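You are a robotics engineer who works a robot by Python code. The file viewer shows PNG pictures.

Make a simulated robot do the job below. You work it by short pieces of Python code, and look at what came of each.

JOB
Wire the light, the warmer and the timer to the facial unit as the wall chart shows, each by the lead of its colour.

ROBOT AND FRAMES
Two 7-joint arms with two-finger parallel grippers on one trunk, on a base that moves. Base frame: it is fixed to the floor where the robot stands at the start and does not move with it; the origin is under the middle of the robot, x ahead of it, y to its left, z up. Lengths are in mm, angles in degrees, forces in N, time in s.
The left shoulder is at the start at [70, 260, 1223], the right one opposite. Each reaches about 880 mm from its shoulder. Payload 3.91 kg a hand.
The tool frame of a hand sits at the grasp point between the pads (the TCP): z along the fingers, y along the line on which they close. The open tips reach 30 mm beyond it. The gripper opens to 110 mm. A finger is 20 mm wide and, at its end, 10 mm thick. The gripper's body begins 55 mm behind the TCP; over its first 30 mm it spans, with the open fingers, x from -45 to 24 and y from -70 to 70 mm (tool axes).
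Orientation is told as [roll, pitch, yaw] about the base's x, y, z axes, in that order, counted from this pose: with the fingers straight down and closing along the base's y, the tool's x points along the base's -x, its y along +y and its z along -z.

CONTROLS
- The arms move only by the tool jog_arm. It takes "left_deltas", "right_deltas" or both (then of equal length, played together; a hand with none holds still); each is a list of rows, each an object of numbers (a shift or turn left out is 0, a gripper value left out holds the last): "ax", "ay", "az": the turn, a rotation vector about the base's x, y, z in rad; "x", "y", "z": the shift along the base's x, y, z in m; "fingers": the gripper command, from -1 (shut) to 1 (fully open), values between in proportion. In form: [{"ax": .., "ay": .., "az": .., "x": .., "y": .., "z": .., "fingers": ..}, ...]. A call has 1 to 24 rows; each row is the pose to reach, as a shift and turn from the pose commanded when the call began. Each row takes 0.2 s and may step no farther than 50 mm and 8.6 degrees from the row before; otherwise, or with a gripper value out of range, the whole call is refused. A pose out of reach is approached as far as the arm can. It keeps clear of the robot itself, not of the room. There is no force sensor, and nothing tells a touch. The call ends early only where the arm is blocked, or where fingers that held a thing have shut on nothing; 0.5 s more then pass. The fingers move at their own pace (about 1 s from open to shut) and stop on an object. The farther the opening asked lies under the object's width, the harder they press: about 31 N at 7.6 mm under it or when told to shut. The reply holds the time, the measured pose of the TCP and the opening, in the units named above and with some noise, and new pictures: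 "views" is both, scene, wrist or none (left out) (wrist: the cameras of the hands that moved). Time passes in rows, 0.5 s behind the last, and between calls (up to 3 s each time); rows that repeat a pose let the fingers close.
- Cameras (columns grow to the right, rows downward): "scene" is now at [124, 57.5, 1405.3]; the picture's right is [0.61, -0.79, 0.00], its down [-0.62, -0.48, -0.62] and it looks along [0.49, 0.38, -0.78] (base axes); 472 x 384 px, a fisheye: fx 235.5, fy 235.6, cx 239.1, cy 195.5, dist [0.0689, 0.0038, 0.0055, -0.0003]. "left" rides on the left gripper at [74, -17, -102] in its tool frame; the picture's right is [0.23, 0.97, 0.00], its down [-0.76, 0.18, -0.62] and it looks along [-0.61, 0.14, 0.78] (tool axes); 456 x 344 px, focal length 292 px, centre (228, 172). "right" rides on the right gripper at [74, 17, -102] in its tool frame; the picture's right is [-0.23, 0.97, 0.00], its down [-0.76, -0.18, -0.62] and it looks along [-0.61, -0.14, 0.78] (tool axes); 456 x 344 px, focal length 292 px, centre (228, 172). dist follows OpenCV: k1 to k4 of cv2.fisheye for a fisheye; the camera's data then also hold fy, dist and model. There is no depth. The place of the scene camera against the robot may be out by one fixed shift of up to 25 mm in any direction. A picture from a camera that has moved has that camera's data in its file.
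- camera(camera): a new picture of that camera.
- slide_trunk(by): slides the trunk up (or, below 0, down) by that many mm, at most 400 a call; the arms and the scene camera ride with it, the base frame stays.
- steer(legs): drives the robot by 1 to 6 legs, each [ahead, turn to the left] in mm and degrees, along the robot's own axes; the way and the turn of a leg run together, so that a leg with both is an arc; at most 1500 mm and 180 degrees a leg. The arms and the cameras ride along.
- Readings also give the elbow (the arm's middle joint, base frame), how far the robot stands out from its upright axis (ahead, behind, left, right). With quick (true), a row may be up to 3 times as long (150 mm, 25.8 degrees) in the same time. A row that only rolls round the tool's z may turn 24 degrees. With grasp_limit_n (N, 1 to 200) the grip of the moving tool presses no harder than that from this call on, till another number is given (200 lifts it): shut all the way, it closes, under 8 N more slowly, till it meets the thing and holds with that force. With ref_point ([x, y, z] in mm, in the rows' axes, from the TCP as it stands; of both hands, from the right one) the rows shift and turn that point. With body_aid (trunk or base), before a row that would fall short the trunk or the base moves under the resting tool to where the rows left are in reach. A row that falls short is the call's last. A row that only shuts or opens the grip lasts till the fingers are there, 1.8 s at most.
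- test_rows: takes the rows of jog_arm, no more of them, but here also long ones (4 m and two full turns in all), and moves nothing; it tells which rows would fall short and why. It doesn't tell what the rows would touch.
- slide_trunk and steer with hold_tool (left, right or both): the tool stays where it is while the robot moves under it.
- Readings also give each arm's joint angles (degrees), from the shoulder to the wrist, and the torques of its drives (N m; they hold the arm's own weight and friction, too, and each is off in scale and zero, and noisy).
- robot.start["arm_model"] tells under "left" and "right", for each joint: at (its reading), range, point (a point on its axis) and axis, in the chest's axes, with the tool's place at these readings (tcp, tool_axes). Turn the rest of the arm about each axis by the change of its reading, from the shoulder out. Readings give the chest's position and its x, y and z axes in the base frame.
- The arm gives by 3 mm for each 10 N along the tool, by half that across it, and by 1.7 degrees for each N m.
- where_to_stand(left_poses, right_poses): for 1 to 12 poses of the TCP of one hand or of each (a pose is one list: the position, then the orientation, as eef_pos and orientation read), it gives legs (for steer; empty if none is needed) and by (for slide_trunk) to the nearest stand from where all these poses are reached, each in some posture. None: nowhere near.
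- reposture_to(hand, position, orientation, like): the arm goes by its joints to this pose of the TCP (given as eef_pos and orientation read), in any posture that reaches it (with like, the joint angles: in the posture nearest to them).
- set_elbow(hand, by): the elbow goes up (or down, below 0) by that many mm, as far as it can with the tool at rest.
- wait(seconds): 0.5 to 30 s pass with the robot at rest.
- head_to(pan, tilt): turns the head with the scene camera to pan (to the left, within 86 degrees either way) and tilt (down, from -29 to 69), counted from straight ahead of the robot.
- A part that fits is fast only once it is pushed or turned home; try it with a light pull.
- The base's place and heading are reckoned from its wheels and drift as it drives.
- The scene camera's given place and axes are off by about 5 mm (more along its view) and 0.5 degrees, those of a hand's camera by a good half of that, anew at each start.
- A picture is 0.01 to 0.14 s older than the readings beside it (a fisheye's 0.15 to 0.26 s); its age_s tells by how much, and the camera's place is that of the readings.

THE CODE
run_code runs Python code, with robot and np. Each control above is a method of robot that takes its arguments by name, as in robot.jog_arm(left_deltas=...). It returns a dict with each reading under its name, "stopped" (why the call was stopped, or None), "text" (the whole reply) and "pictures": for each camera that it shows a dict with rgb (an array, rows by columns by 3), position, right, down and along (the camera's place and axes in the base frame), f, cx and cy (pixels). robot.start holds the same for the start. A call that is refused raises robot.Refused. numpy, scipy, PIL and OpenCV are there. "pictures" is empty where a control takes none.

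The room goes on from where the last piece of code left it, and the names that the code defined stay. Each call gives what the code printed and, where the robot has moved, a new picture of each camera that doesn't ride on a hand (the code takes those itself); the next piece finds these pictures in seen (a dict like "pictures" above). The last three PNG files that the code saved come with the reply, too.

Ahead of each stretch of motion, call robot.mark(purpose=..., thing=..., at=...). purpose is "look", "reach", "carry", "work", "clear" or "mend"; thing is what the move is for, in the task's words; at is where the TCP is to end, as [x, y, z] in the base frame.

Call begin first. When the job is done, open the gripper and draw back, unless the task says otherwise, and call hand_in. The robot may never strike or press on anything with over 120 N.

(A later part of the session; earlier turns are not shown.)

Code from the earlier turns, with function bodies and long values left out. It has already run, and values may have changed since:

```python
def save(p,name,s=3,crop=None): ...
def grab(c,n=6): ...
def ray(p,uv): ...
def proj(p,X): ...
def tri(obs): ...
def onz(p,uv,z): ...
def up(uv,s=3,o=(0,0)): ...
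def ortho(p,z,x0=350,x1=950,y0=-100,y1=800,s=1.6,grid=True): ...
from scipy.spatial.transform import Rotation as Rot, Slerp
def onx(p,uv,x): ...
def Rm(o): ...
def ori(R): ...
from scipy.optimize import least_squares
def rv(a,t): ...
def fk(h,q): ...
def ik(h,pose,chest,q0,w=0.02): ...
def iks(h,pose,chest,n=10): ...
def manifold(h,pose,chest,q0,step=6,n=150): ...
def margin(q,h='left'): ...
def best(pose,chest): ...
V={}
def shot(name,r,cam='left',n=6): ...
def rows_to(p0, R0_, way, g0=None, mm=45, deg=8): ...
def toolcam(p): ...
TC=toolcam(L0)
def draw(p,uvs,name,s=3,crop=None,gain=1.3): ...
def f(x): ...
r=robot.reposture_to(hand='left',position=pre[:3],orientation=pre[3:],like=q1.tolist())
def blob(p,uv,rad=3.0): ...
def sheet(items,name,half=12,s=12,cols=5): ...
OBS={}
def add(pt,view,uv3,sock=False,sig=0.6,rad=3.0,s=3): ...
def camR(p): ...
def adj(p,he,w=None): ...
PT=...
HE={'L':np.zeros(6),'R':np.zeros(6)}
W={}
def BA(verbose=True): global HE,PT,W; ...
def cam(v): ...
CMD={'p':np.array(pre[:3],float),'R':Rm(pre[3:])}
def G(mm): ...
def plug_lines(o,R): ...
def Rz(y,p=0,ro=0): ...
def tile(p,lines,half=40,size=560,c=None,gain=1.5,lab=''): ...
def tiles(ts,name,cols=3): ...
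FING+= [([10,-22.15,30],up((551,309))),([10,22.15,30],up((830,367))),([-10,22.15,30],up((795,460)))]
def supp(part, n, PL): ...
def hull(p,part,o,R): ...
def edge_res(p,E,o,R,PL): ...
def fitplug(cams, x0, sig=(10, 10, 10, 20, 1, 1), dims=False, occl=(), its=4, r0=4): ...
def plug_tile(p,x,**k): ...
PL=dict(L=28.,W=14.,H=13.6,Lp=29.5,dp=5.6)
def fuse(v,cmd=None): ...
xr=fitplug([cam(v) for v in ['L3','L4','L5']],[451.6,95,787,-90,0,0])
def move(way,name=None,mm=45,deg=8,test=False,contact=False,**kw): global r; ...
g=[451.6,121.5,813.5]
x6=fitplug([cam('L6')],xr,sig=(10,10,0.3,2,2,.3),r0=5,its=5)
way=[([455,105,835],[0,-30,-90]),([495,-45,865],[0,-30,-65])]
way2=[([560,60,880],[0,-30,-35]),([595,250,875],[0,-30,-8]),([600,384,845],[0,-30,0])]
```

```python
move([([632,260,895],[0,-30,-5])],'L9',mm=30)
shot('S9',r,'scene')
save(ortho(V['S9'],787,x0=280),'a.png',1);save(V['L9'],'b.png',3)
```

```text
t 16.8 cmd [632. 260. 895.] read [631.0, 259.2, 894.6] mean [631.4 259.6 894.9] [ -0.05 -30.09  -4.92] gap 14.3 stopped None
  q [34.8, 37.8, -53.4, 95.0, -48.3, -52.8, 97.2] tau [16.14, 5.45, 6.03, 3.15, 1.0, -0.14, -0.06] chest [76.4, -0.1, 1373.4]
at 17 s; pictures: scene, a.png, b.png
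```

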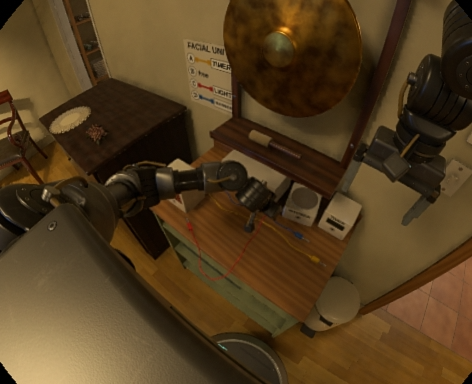

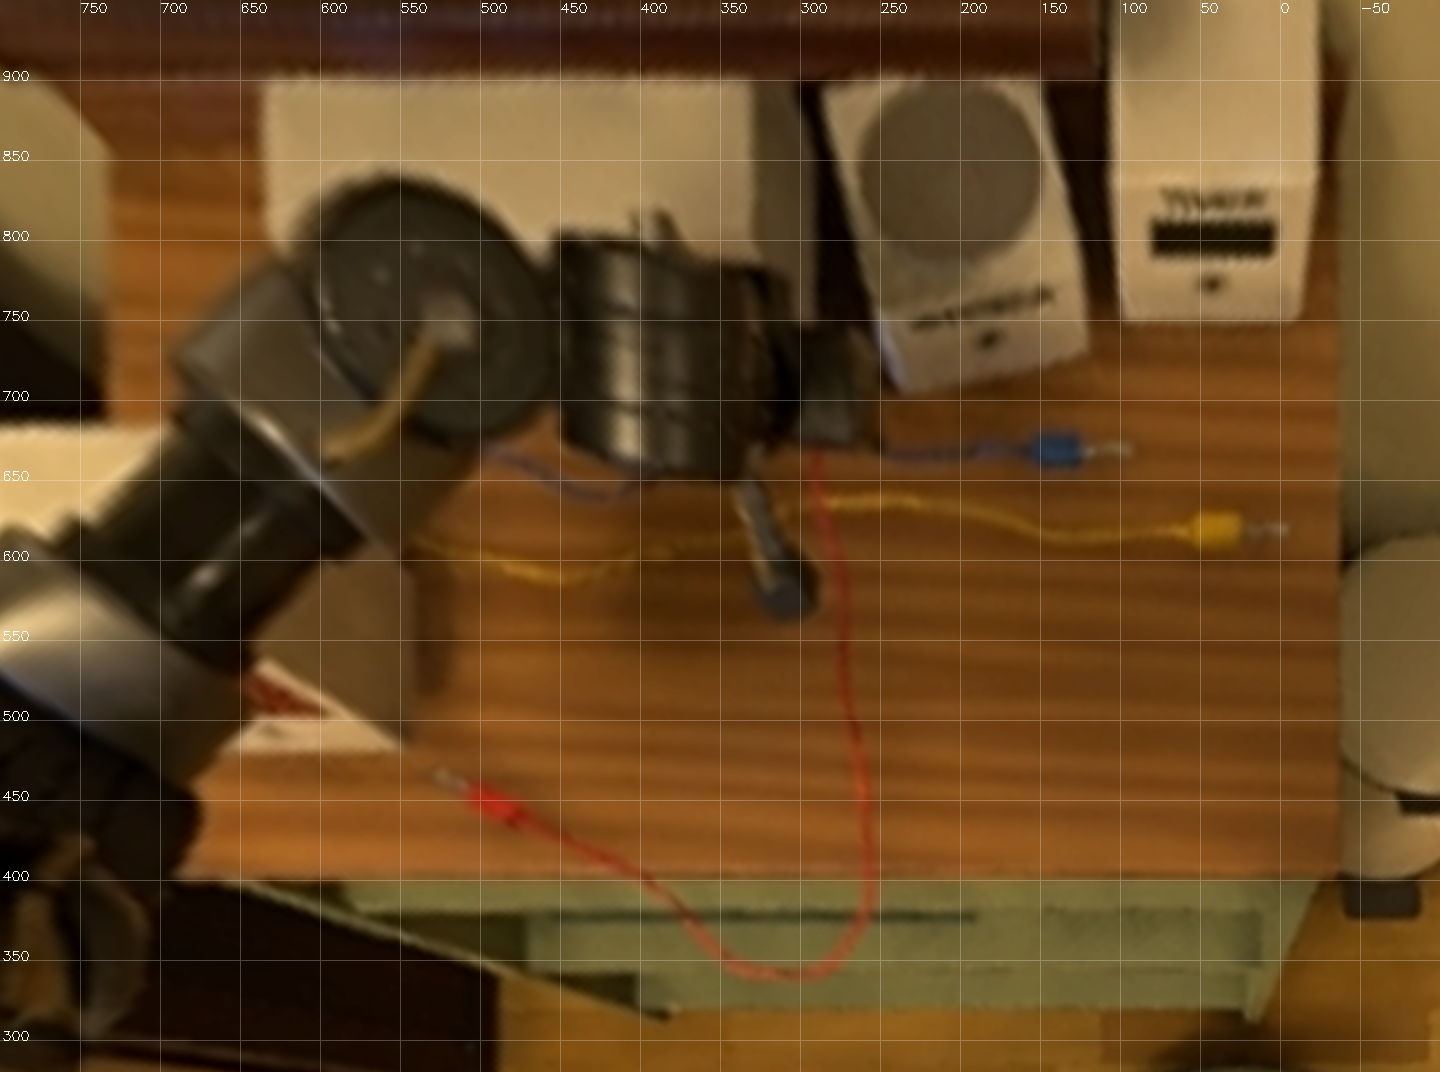

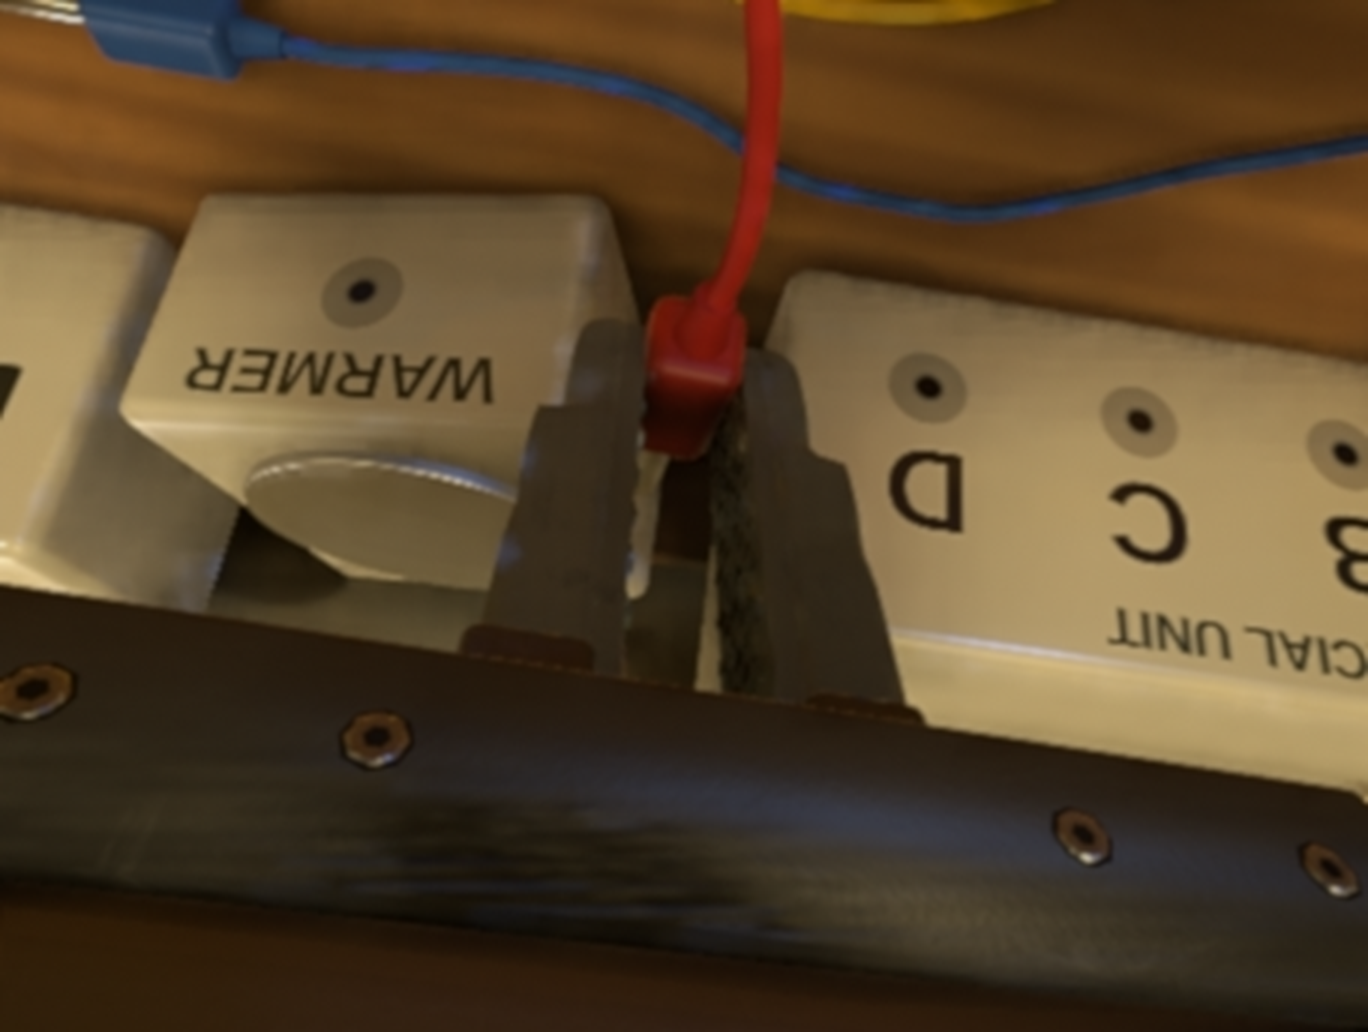

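```python
add('timer','L8',(400,464),True,rad=7);add('D','L8',(1315,592),True,rad=7);add('blueRtip','L8',(600,260));add('warmer','L8',(857,501),sig=0.7)
add('warmer','L9',(361,291),True,rad=7);add('D','L9',(928,386),True,rad=7);add('C','L9',(1139,421),True,rad=7);add('B','L9',(1345,453),True,rad=6.5)
add('yelRtip','L7',(1315,303))
BA()
def tcpof(v):
    p=V[v];w=W.get(v,np.zeros(6));dR=Rot.from_rotvec(np.radians(w[3:])).as_matrix();Rt=dR@p['T'][1];return p['position']+w[:3]-Rt@TC['position'],Rt
RT=Rm([0,-30,0])
def handcam(v):
    # camera in a level frame at the TCP (x along the plug)
    c=adj(TC,HE['L']);q=dict(c);q['rgb']=V[v]['rgb']
    for k in ['position','right','down','along']: q[k]=RT@c[k]
    return q
FOCC=[np.array([up(u) for u in [(560,380),(648,340),(644,440),(636,500),(625,680),(480,680)]])]
t6,R6=tcpof('L6');f6=RT@R6.T@(np.array([451.6,PT['redRtip'][1]+29.5,PT['redRtip'][2]])-t6);print('face in hand',f6)
hs=[fitplug([handcam(v)],[*f6,0,0,0],sig=(1,1,.5,1,1,.5),occl=FOCC,r0=3) for v in ['L6','L7','L8','L9']]
tiles([plug_tile(handcam(v),h,half=45) for v,h in zip(['L6','L7','L8','L9'],hs)][1:],'a.png')
```

```text
L0 [ 0.76 -0.31  0.59  0.01 -0.04 -0.06] {'blueRtip': [-0.2, -0.7]}
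L1 [ 1.18  0.02  0.18 -0.   -0.05 -0.08] {}
L2 [-0.16 -0.23 -0.03 -0.03  0.03 -0.04] {'blueRtip': [-0.1, -1.3]}
L3 [-0.09  0.21  0.14  0.    0.01  0.01] {'blueRtip': [1.4, -0.2], 'yelRtip': [-0.8, 0.2], 'redRtip': [-0.9, 0.4]}
L4 [-0.05  0.13 -0.18  0.01  0.    0.  ] {}
L5 [ 0.73  0.24  0.16 -0.01 -0.03  0.05] {'redRtip': [0.6, -0.1], 'yelRtip': [0.6, 0.5]}
L7 [-0.08 -0.05 -0.09 -0.    0.01 -0.  ] {}
L8 [-0.28 -0.06  0.28  0.   -0.01  0.02] {'blueRtip': [-0.5, -0.2]}
L9 [-0.21 -0.26 -0.45 -0.02  0.03 -0.  ] {}
R0 [-1.2   0.13 -0.08 -0.    0.01 -0.  ] {}
R2 [ 0.06  0.02 -0.03 -0.   -0.01 -0.  ] {}
fing [ 0.99  0.12  1.43  0.57 -0.31 -0.42 -1.16  1.1   2.27 -0.21 -1.84 -0.8  -2.16  0.53]
cost 39.264148617875534 {'L': array([ 0.69, -1.76,  2.88,  0.07, -0.07,  0.13]), 'R': array([ 1.01, -0.37,  6.24, -0.1 , -0.09, -0.02])}
A [716.8 507.3 814.6] [0.7 0.6 0.6]
B [716.8 447.3 814.6] [0.6 0.5 0.6]
C [716.9 387.2 814.6] [0.6 0.5 0.6]
D [717.  327.2 814.6] [0.6 0.5 0.6]
blueRtip [667.2  92.9 788.1] [0.7 0.5 0.6]
light [484.4 597.9 814.6] [1.9 2.3 5. ]
redLtip [448.  689.3 788.1] [1.  1.  0.8]
redRtip [452.1  66.2 788.3] [0.4 1.2 0.7]
timer [747.1  45.3 815. ] [0.9 0.5 0.6]
warmer [714.3 175.9 814.8] [0.7 0.4 0.6]
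yelRtip [617.   -2.1 787.8] [0.7 0.6 0.6]
face in hand [ 25.23  -0.42 -25.23]
plug [ 25.5   -0.72 -25.4   -0.24   0.1    0.11] n [62] rms 0.34 sd [0.72 0.17 0.35 0.47 0.89 0.48] 
plug [ 25.64  -0.35 -25.51   0.3    0.77   0.03] n [63] rms 0.95 sd [0.71 0.22 0.35 0.51 0.86 0.48] 
plug [ 25.33  -1.1  -25.42  -0.45   0.42  -0.07] n [54] rms 0.58 sd [0.72 0.24 0.36 0.53 0.9  0.47] 
plug [ 25.59  -0.45 -25.31   0.12   0.49  -0.06] n [64] rms 0.54 sd [0.63 0.2  0.35 0.48 0.81 0.48]
at 17 s; pictures: a.png
```

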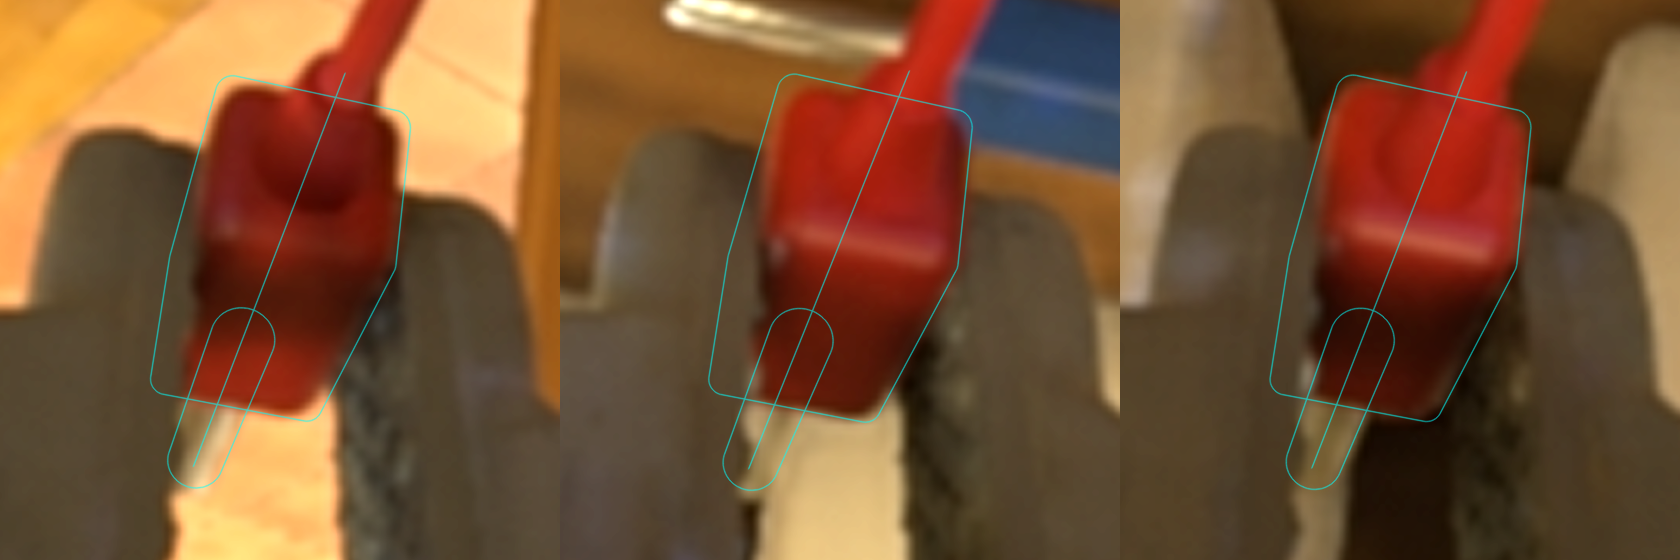

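```python
PL.update(W=14.2,H=13.8)
HAND=np.array([25.4,-0.5,-25.3,0,0,0])
move([([636,365,852],[0,-30,0]),([648,387.7,840],[0,-30,0],None,15)],'L10',mm=30)
shot('S10',r,'scene')
def addp(pt,v,rad=8):
    uv0=proj(cam(v),PT[pt])[0];uv=blob(V[v],uv0,rad);OBS[(pt,v)]=(uv,0.25);print(pt,v,'shift',(np.array(uv)-uv0).round(1))
for s_ in 'ABD': addp(s_,'L10')
def align(v,pt,yaw=0,name='a.png'):
    t,R=tcpof(v);Rl=R@RT.T;o=t+Rl@HAND[:3];Rp=Rl@Rz(*HAND[3:]);tip=o+Rp@[PL['Lp'],0,0];Rs=Rz(yaw)
    print('tcp',t.round(1),'tip-socket',(Rs.T@(tip-PT[pt])).round(2),'face-socket',(Rs.T@(o-PT[pt])).round(2))
    ls=[np.array([[0,rr*np.cos(a),rr*np.sin(a)] for a in np.linspace(0,2*np.pi,33)])@Rs.T+PT[pt] for rr in (3.6,11)]
    pl=plug_lines(o,Rp);c=proj(cam(v),PT[pt])[0]-[0,15]
    tiles([tile(cam(v),ls+pl[-2:]+pl[:1],half=45,c=c,size=700),tile(cam(v),[],half=45,c=c,size=700)],name,cols=2)
save(V['L10'],'b.png',3);save(ortho(V['S10'],787,x0=280),'c.png',1)
align('L10','C')
```

```text
t 18.6 cmd [648.  387.7 840. ] read [648.8, 388.6, 838.7] mean [648.8 387.1 840. ] [ -0.17 -29.94  -0.11] gap 14.3 stopped None
  q [32.0, 44.9, -54.4, 79.2, -33.2, -36.2, 83.8] tau [15.09, 10.1, 6.21, 2.84, 1.14, -0.03, -0.07] chest [76.3, 0.1, 1373.4]
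A L10 shift [-1.4  1.6]
B L10 shift [-1.7  2.1]
D L10 shift [0.7 2. ]
tcp [648.5 387.3 840. ] tip-socket [-13.5   -0.71   0.05] face-socket [-43.    -0.61   0.09]
at 19 s; pictures: scene, b.png, c.png, a.png
```

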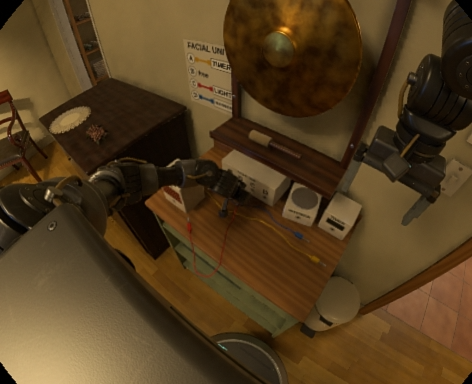

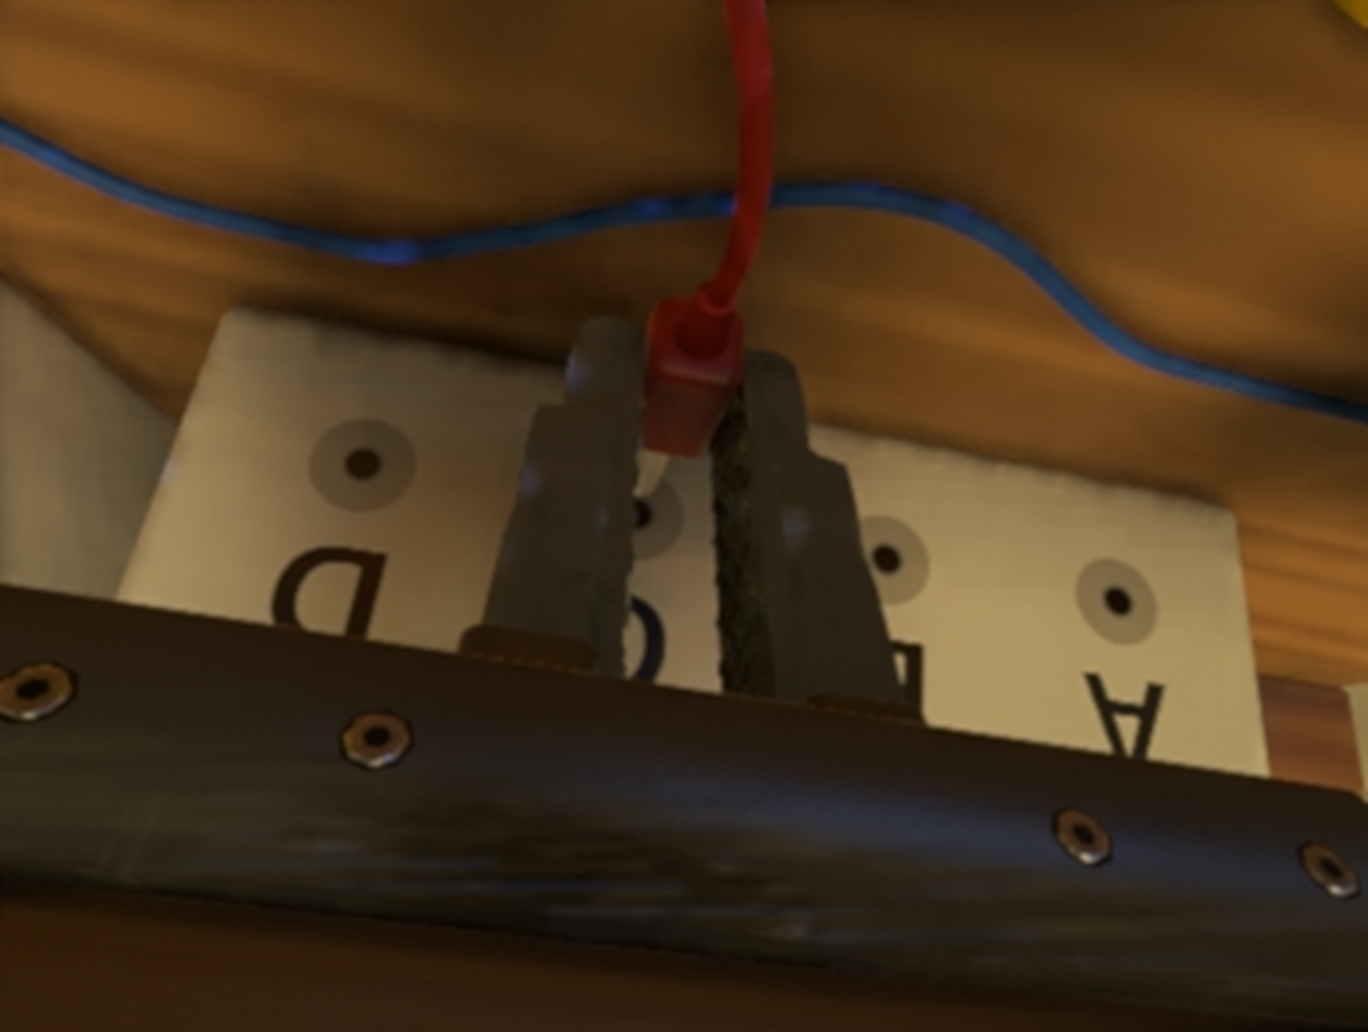

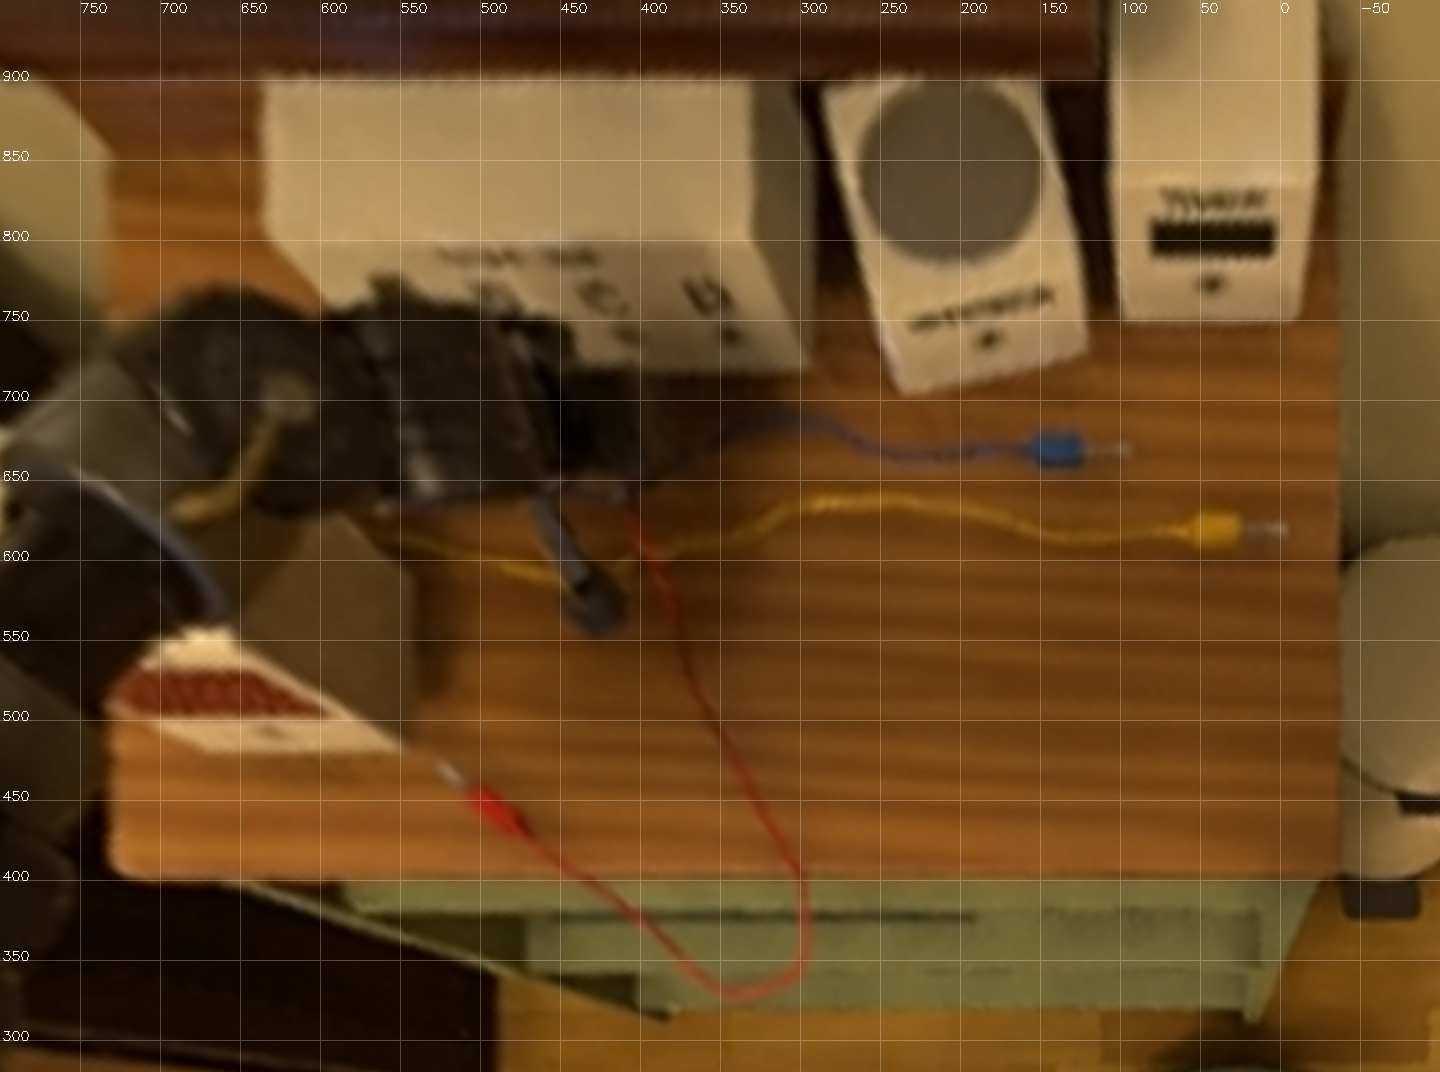

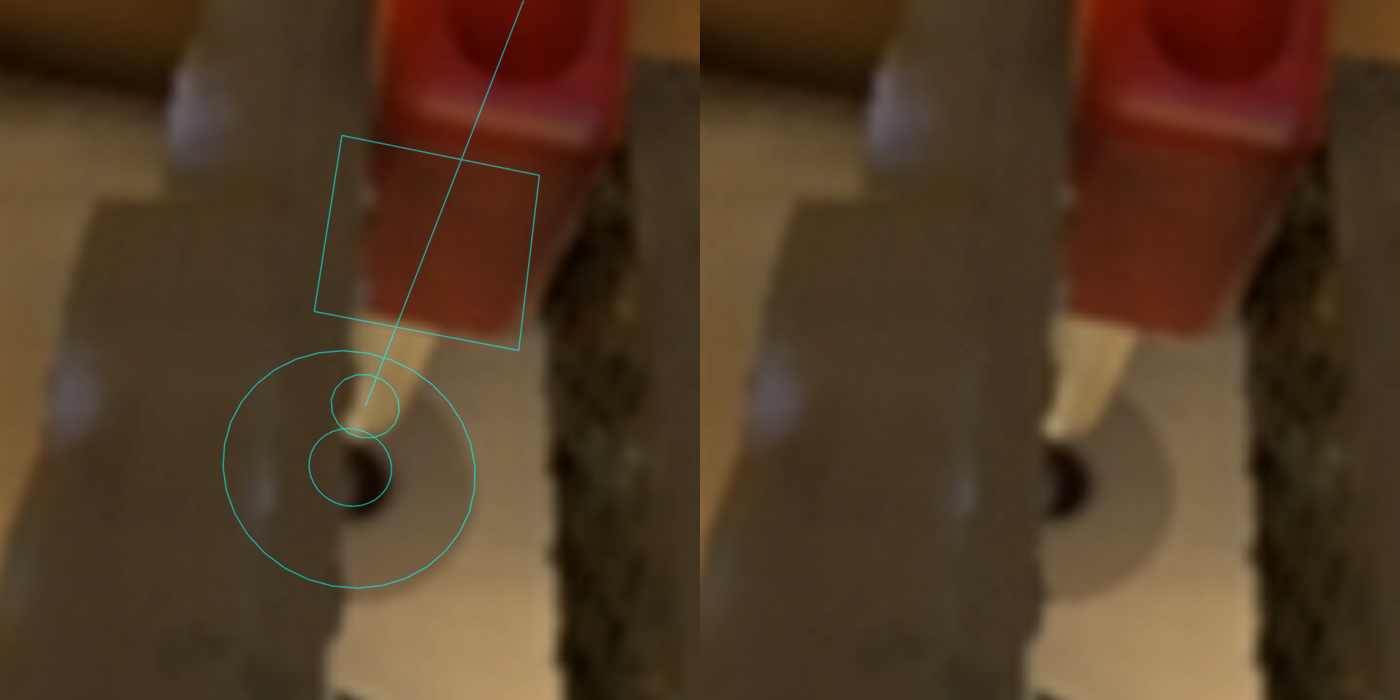

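```python
def BA(verbose=True,only=None):
    global PT,HE,W
    views=sorted({k[1] for k in OBS});pts=sorted({k[0] for k in OBS})
    KS={v:[k for k in OBS if k[1]==v] for v in views};UV={v:np.array([OBS[k][0] for k in KS[v]]) for v in views};SG={v:np.array([OBS[k][1] for k in KS[v]])[:,None] for v in views}
    def un(x):
        he={'L':x[:6],'R':x[6:12]};w={v:x[12+6*i:18+6*i] for i,v in enumerate(views)};o=12+6*len(views)
        return he,w,{p:x[o+3*i:o+3*i+3] for i,p in enumerate(pts)}
    def f(x,show=False):
        he,w,P_=un(x);res=[]
        for c in 'LR': res+=list(he[c]/np.array([2.5,2.5,4,.3,.3,.3]))
        for v in views:
            sg=np.array([3,3,.7,.07,.07,.15]) if v[1:]=='0' else np.array([1.5,1,1,.1,.1,.1]) if v[1:]=='1' else np.array([.65,.65,.65,.08,.08,.08])
            res+=list(w[v]/sg);c=adj(V[v],he[v[0]],w[v]);ks=KS[v]
            e=proj(c,[P_[k[0]] for k in ks])-UV[v];res+=list((e/SG[v]).ravel())
            if show and (only is None or v in only): print(v,w[v].round(2),{k[0]:ee.round(1).tolist() for k,ee in zip(ks,e) if np.abs(ee).max()>0.5})
        e=proj(adj(TC,he['L']),[a for a,b in FING])-np.array([b for a,b in FING]);res+=list(e.ravel()/1.2)
        for a,b in ['AB','BC','CD']: res.append((P_[a][2]-P_[b][2])/0.05)
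        res+=list((P_['A']-2*P_['B']+P_['C'])/0.05)+list((P_['B']-2*P_['C']+P_['D'])/0.05)
        for a in ['light','timer','warmer']: res.append((P_[a][2]-P_['A'][2])/0.5)
        for a in pts:
            if 'tip' in a and a!='blueRtip': res.append((P_[a][2]-P_['blueRtip'][2])/0.5)
        return np.array(res)
    x0=np.r_[HE['L'],HE['R'],np.concatenate([W.get(v,np.zeros(6)) for v in views]),np.concatenate([PT[p] for p in pts])]
    s=least_squares(f,x0,method='lm',xtol=1e-6,ftol=1e-5);HE,W,P_=un(s.x);PT.update(P_)
    if verbose:
        f(s.x,True);print('cost',round(s.cost,1),HE['L'])
        for p in pts:
            if only is None or p in only: print(p,PT[p].round(1))
BA()
t6,R6=tcpof('L6');f6=RT@R6.T@(np.array([452,PT['redRtip'][1]+29.5,PT['redRtip'][2]])-t6);print('face in hand',f6)
HAND=fitplug([handcam(v) for v in ['L6','L7','L9','L10']],[*f6,0,0,0],sig=(1,1,.3,.5,.5,.5),occl=FOCC,r0=3)
align('L10','C')
```

```text
L0 [ 0.77 -0.    0.35  0.01 -0.02 -0.06] {'blueRtip': [-0.1, -0.7]}
L1 [ 1.27  0.13 -0.09  0.01 -0.04 -0.07] {}
L10 [-1.06 -0.06 -0.31 -0.06  0.04 -0.  ] {'B': [0.5, -0.3]}
L2 [-0.25 -0.14 -0.15 -0.01  0.05 -0.04] {'blueRtip': [-0.0, -1.2]}
L3 [-0.1   0.39  0.28  0.01  0.01  0.02] {'blueRtip': [1.3, -0.1], 'yelRtip': [-0.6, 0.1], 'redRtip': [-0.6, 0.3]}
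L4 [ 0.05  0.24 -0.28  0.02 -0.    0.01] {}
L5 [ 1.02  0.35  0.14 -0.01 -0.04  0.06] {}
L7 [-0.07 -0.25  0.   -0.01  0.   -0.01] {}
L8 [-0.2  -0.29  0.49  0.01 -0.02  0.02] {'blueRtip': [-0.5, -0.1]}
L9 [ 0.24 -0.31 -0.32 -0.03  0.01 -0.01] {}
R0 [-1.09  0.12 -0.1  -0.    0.01 -0.01] {}
R2 [ 0.14  0.01 -0.02 -0.01 -0.02 -0.  ] {'blueRtip': [0.2, 0.5]}
cost 33.0 [ 0.95 -1.9   2.22 -0.02 -0.16  0.15]
A [717.1 507.  815.3]
B [717.1 447.  815.3]
C [717.2 387.1 815.3]
D [717.2 327.1 815.3]
blueRtip [667.4  92.6 788.3]
light [484.7 597.8 815.3]
redLtip [448.6 689.3 788.3]
redRtip [452.3  66.4 788.5]
timer [747.3  44.8 815.5]
warmer [714.5 175.6 815.3]
yelRtip [617.4  -2.2 788. ]
face in hand [ 25.03  -0.02 -25.04]
plug [ 25.18  -0.5  -25.03  -0.32   0.34  -0.52] n [63, 57, 61, 60] rms 0.53 sd [0.45 0.12 0.23 0.26 0.41 0.41] 
tcp [647.4 387.2 839.6] tip-socket [-15.09  -0.82  -0.98] face-socket [-44.59  -0.56  -0.76]
at 19 s; pictures: a.png
```

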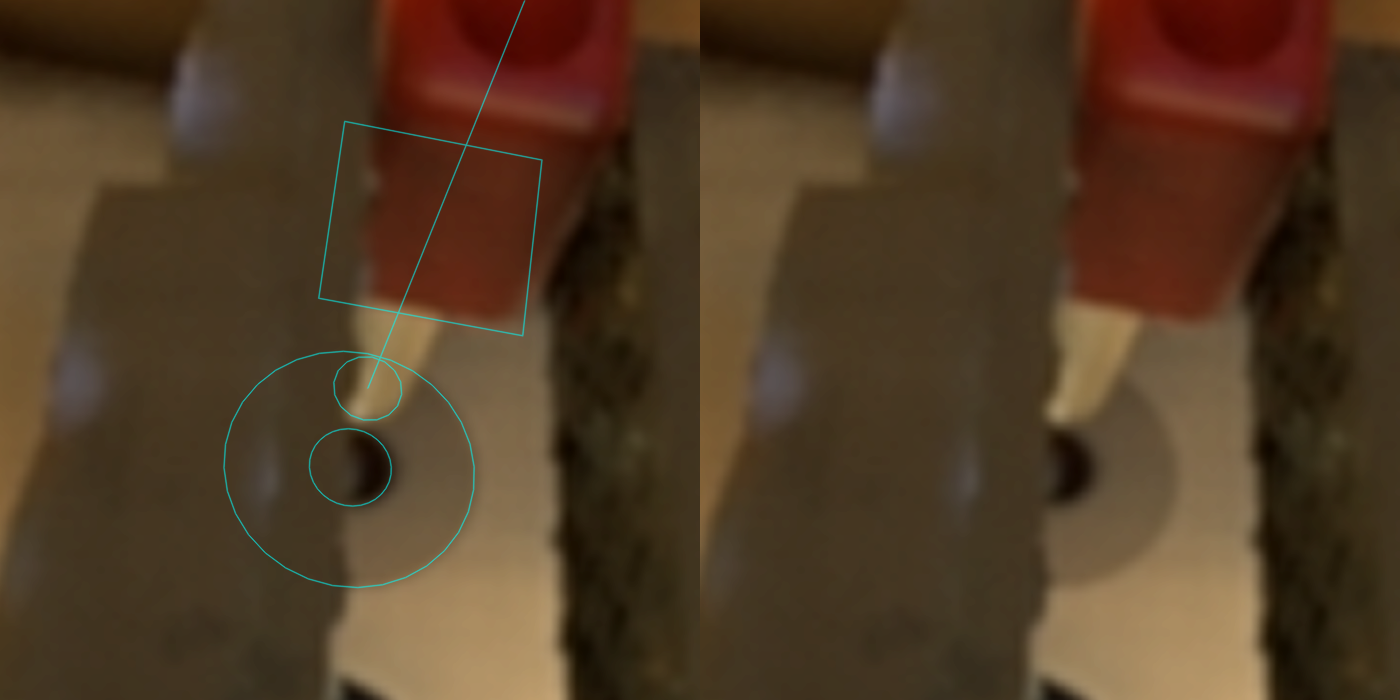

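```python
def locate(v,pts,rad=9):
    p=V[v];W[v]=np.zeros(6);uvs=[]
    for k in pts:
        uv=proj(cam(v),PT[k])[0];uvs.append(blob(p,uv,rad))
    f=lambda w:np.r_[((proj(adj(p,HE['L'],w),[PT[k] for k in pts])-uvs)/0.3).ravel(),w/np.array([3,3,3,.1,.1,.1])]
    s=least_squares(f,np.zeros(6));W[v]=s.x;print('locate',s.x.round(2),'res',(s.fun[:-6]*.3).round(1))
robot.mark(purpose='work',thing='red plug into socket C',at=[693,388.5,841])
move([([659,388.5,840.9],[0,-30,0],None,6),([670,388.5,840.9],[0,-30,0],None,4)],'L11',contact=True)
locate('L11','AD');align('L11','C');save(V['L11'],'b.png',3)
```

```text
t 20.2 cmd [670.  388.5 840.9] read [670.8, 389.0, 842.4] mean [670.2 389.1 842.5] [ -0.14 -29.84  -0.15] gap 14.3 stopped None
  q [34.8, 42.5, -54.0, 73.9, -34.6, -34.5, 82.1] tau [18.32, 8.83, 6.85, 2.35, 1.45, 0.06, -0.07] chest [75.1, -1.1, 1371.7]
locate [-0.13 -1.16 -0.73 -0.03  0.    0.01] res [ 0.  -0.1 -0.   0. ]
tcp [670.  387.9 841.8] tip-socket [ 7.47 -0.07  1.17] face-socket [-22.03   0.2    1.42]
at 20 s; pictures: scene, a.png, b.png
```

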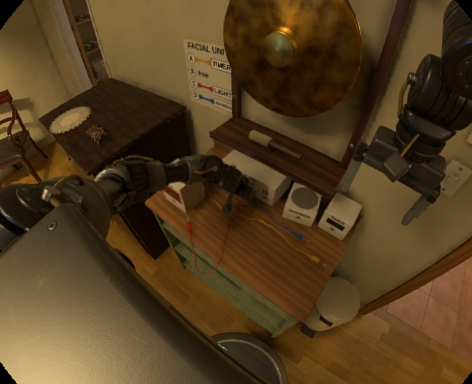

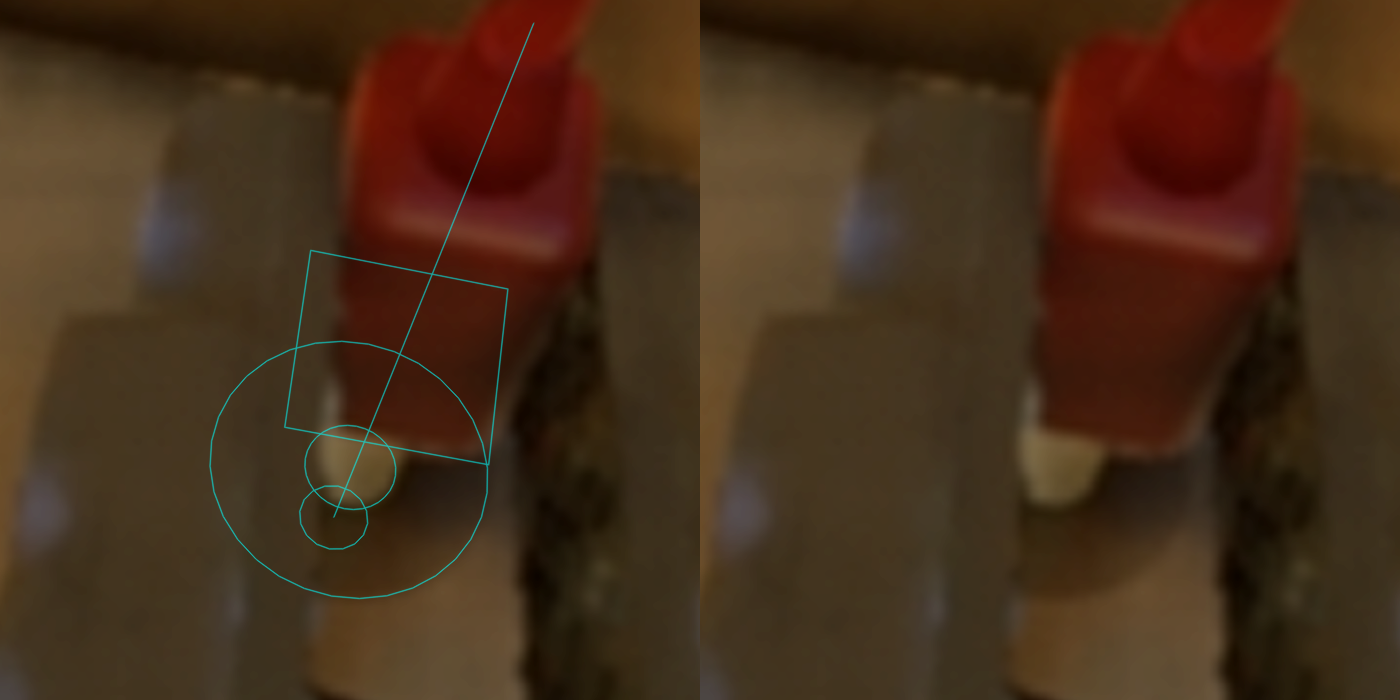

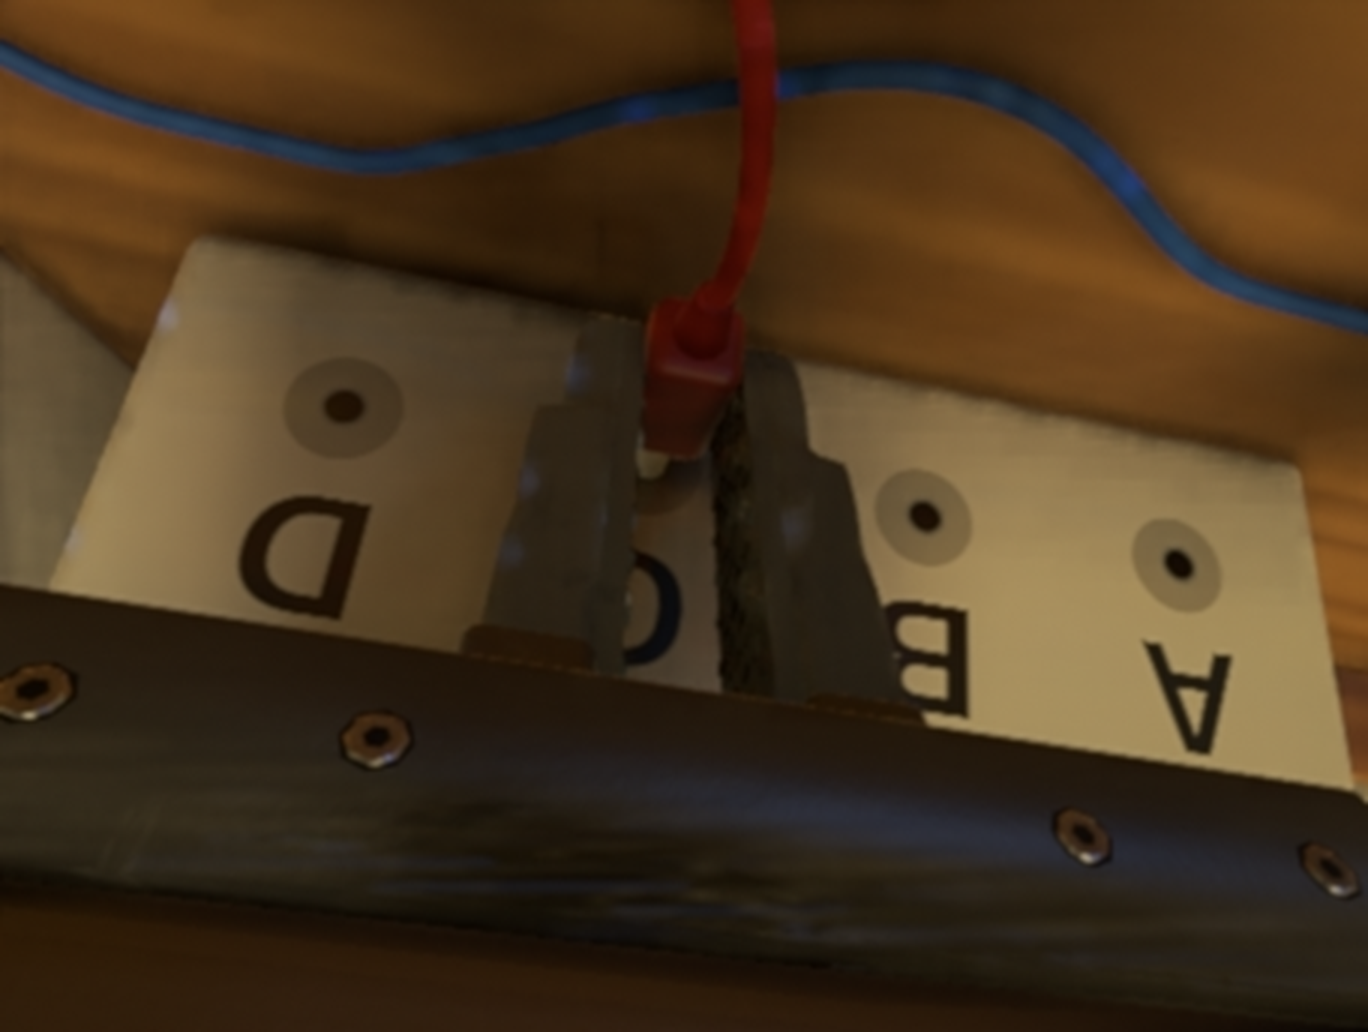

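```python
move([([695,388.5,841.3],[0,-30,0],None,5)],'L12',contact=True)
locate('L12','ABD',rad=10);align('L12','C');save(V['L12'],'b.png',3)
shot('S12',r,'scene');save(ortho(V['S12'],787,x0=280),'c.png',1)
```

```text
t 21.8 cmd [695.  388.5 841.3] read [689.3, 388.4, 842.6] mean [688.8 388.5 842.7] [ -0.09 -29.27  -0.18] gap 14.3 stopped None
  q [37.5, 39.8, -53.9, 68.1, -35.9, -32.9, 80.1] tau [23.8, 7.53, 8.43, 2.78, 3.51, 0.15, -0.03] chest [72.9, -0.5, 1373.1]
t: 21.8
left_eef_pos: [689.3, 388.4, 842.6]
left_orientation: [-0.1, -29.3, -0.1]
left_finger_gap: 14.3
left_joint angles: [37.5, 39.8, -53.9, 68.1, -35.9, -32.9, 80.1]
left_joint torques: [23.8, 7.53, 8.43, 2.78, 3.51, 0.15, -0.03]
left_elbow: [342.0, 484.8, 1142.2]
right_eef_pos: [529.3, 8.7, 1265.7]
right_orientation: [0.0, -0.1, 0.0]
right_finger_gap: 110.0
right_joint angles: [119.3, -0.3, -98.9, 97.0, -77.2, 28.0, -171.8]
right_joint torques: [21.88, 3.56, 4.84, -3.69, 0.02, 0.02, 0.04]
right_elbow: [476.5, -227.6, 1556.7]
left joints allow a turn about the tool's z of: [310.0, -330.0]
trunk travel left (down, up): [-883.0, 57.0]
robot x, y, heading: [72.8, -0.0, -0.1]
stands out: [637.0, 284.0, 563.0, 323.0]
chest position: [72.9, -0.5, 1373.1]
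chest axes: [[1.0, 0.0001, 0.002], [-0.0001, 1.0, 0.0001], [-0.002, -0.0001, 1.0]]
head pan, tilt: [37.8, 51.5]
locate [ 0.35 -0.8  -0.57 -0.01  0.   -0.  ] res [-0. -0.  0.  0. -0.  0.]
tcp [689.1 387.7 842.2] tip-socket [26.3  -0.27  0.98] face-socket [-3.19  0.01  1.54]
at 22 s; pictures: scene, a.png, b.png, c.png
```

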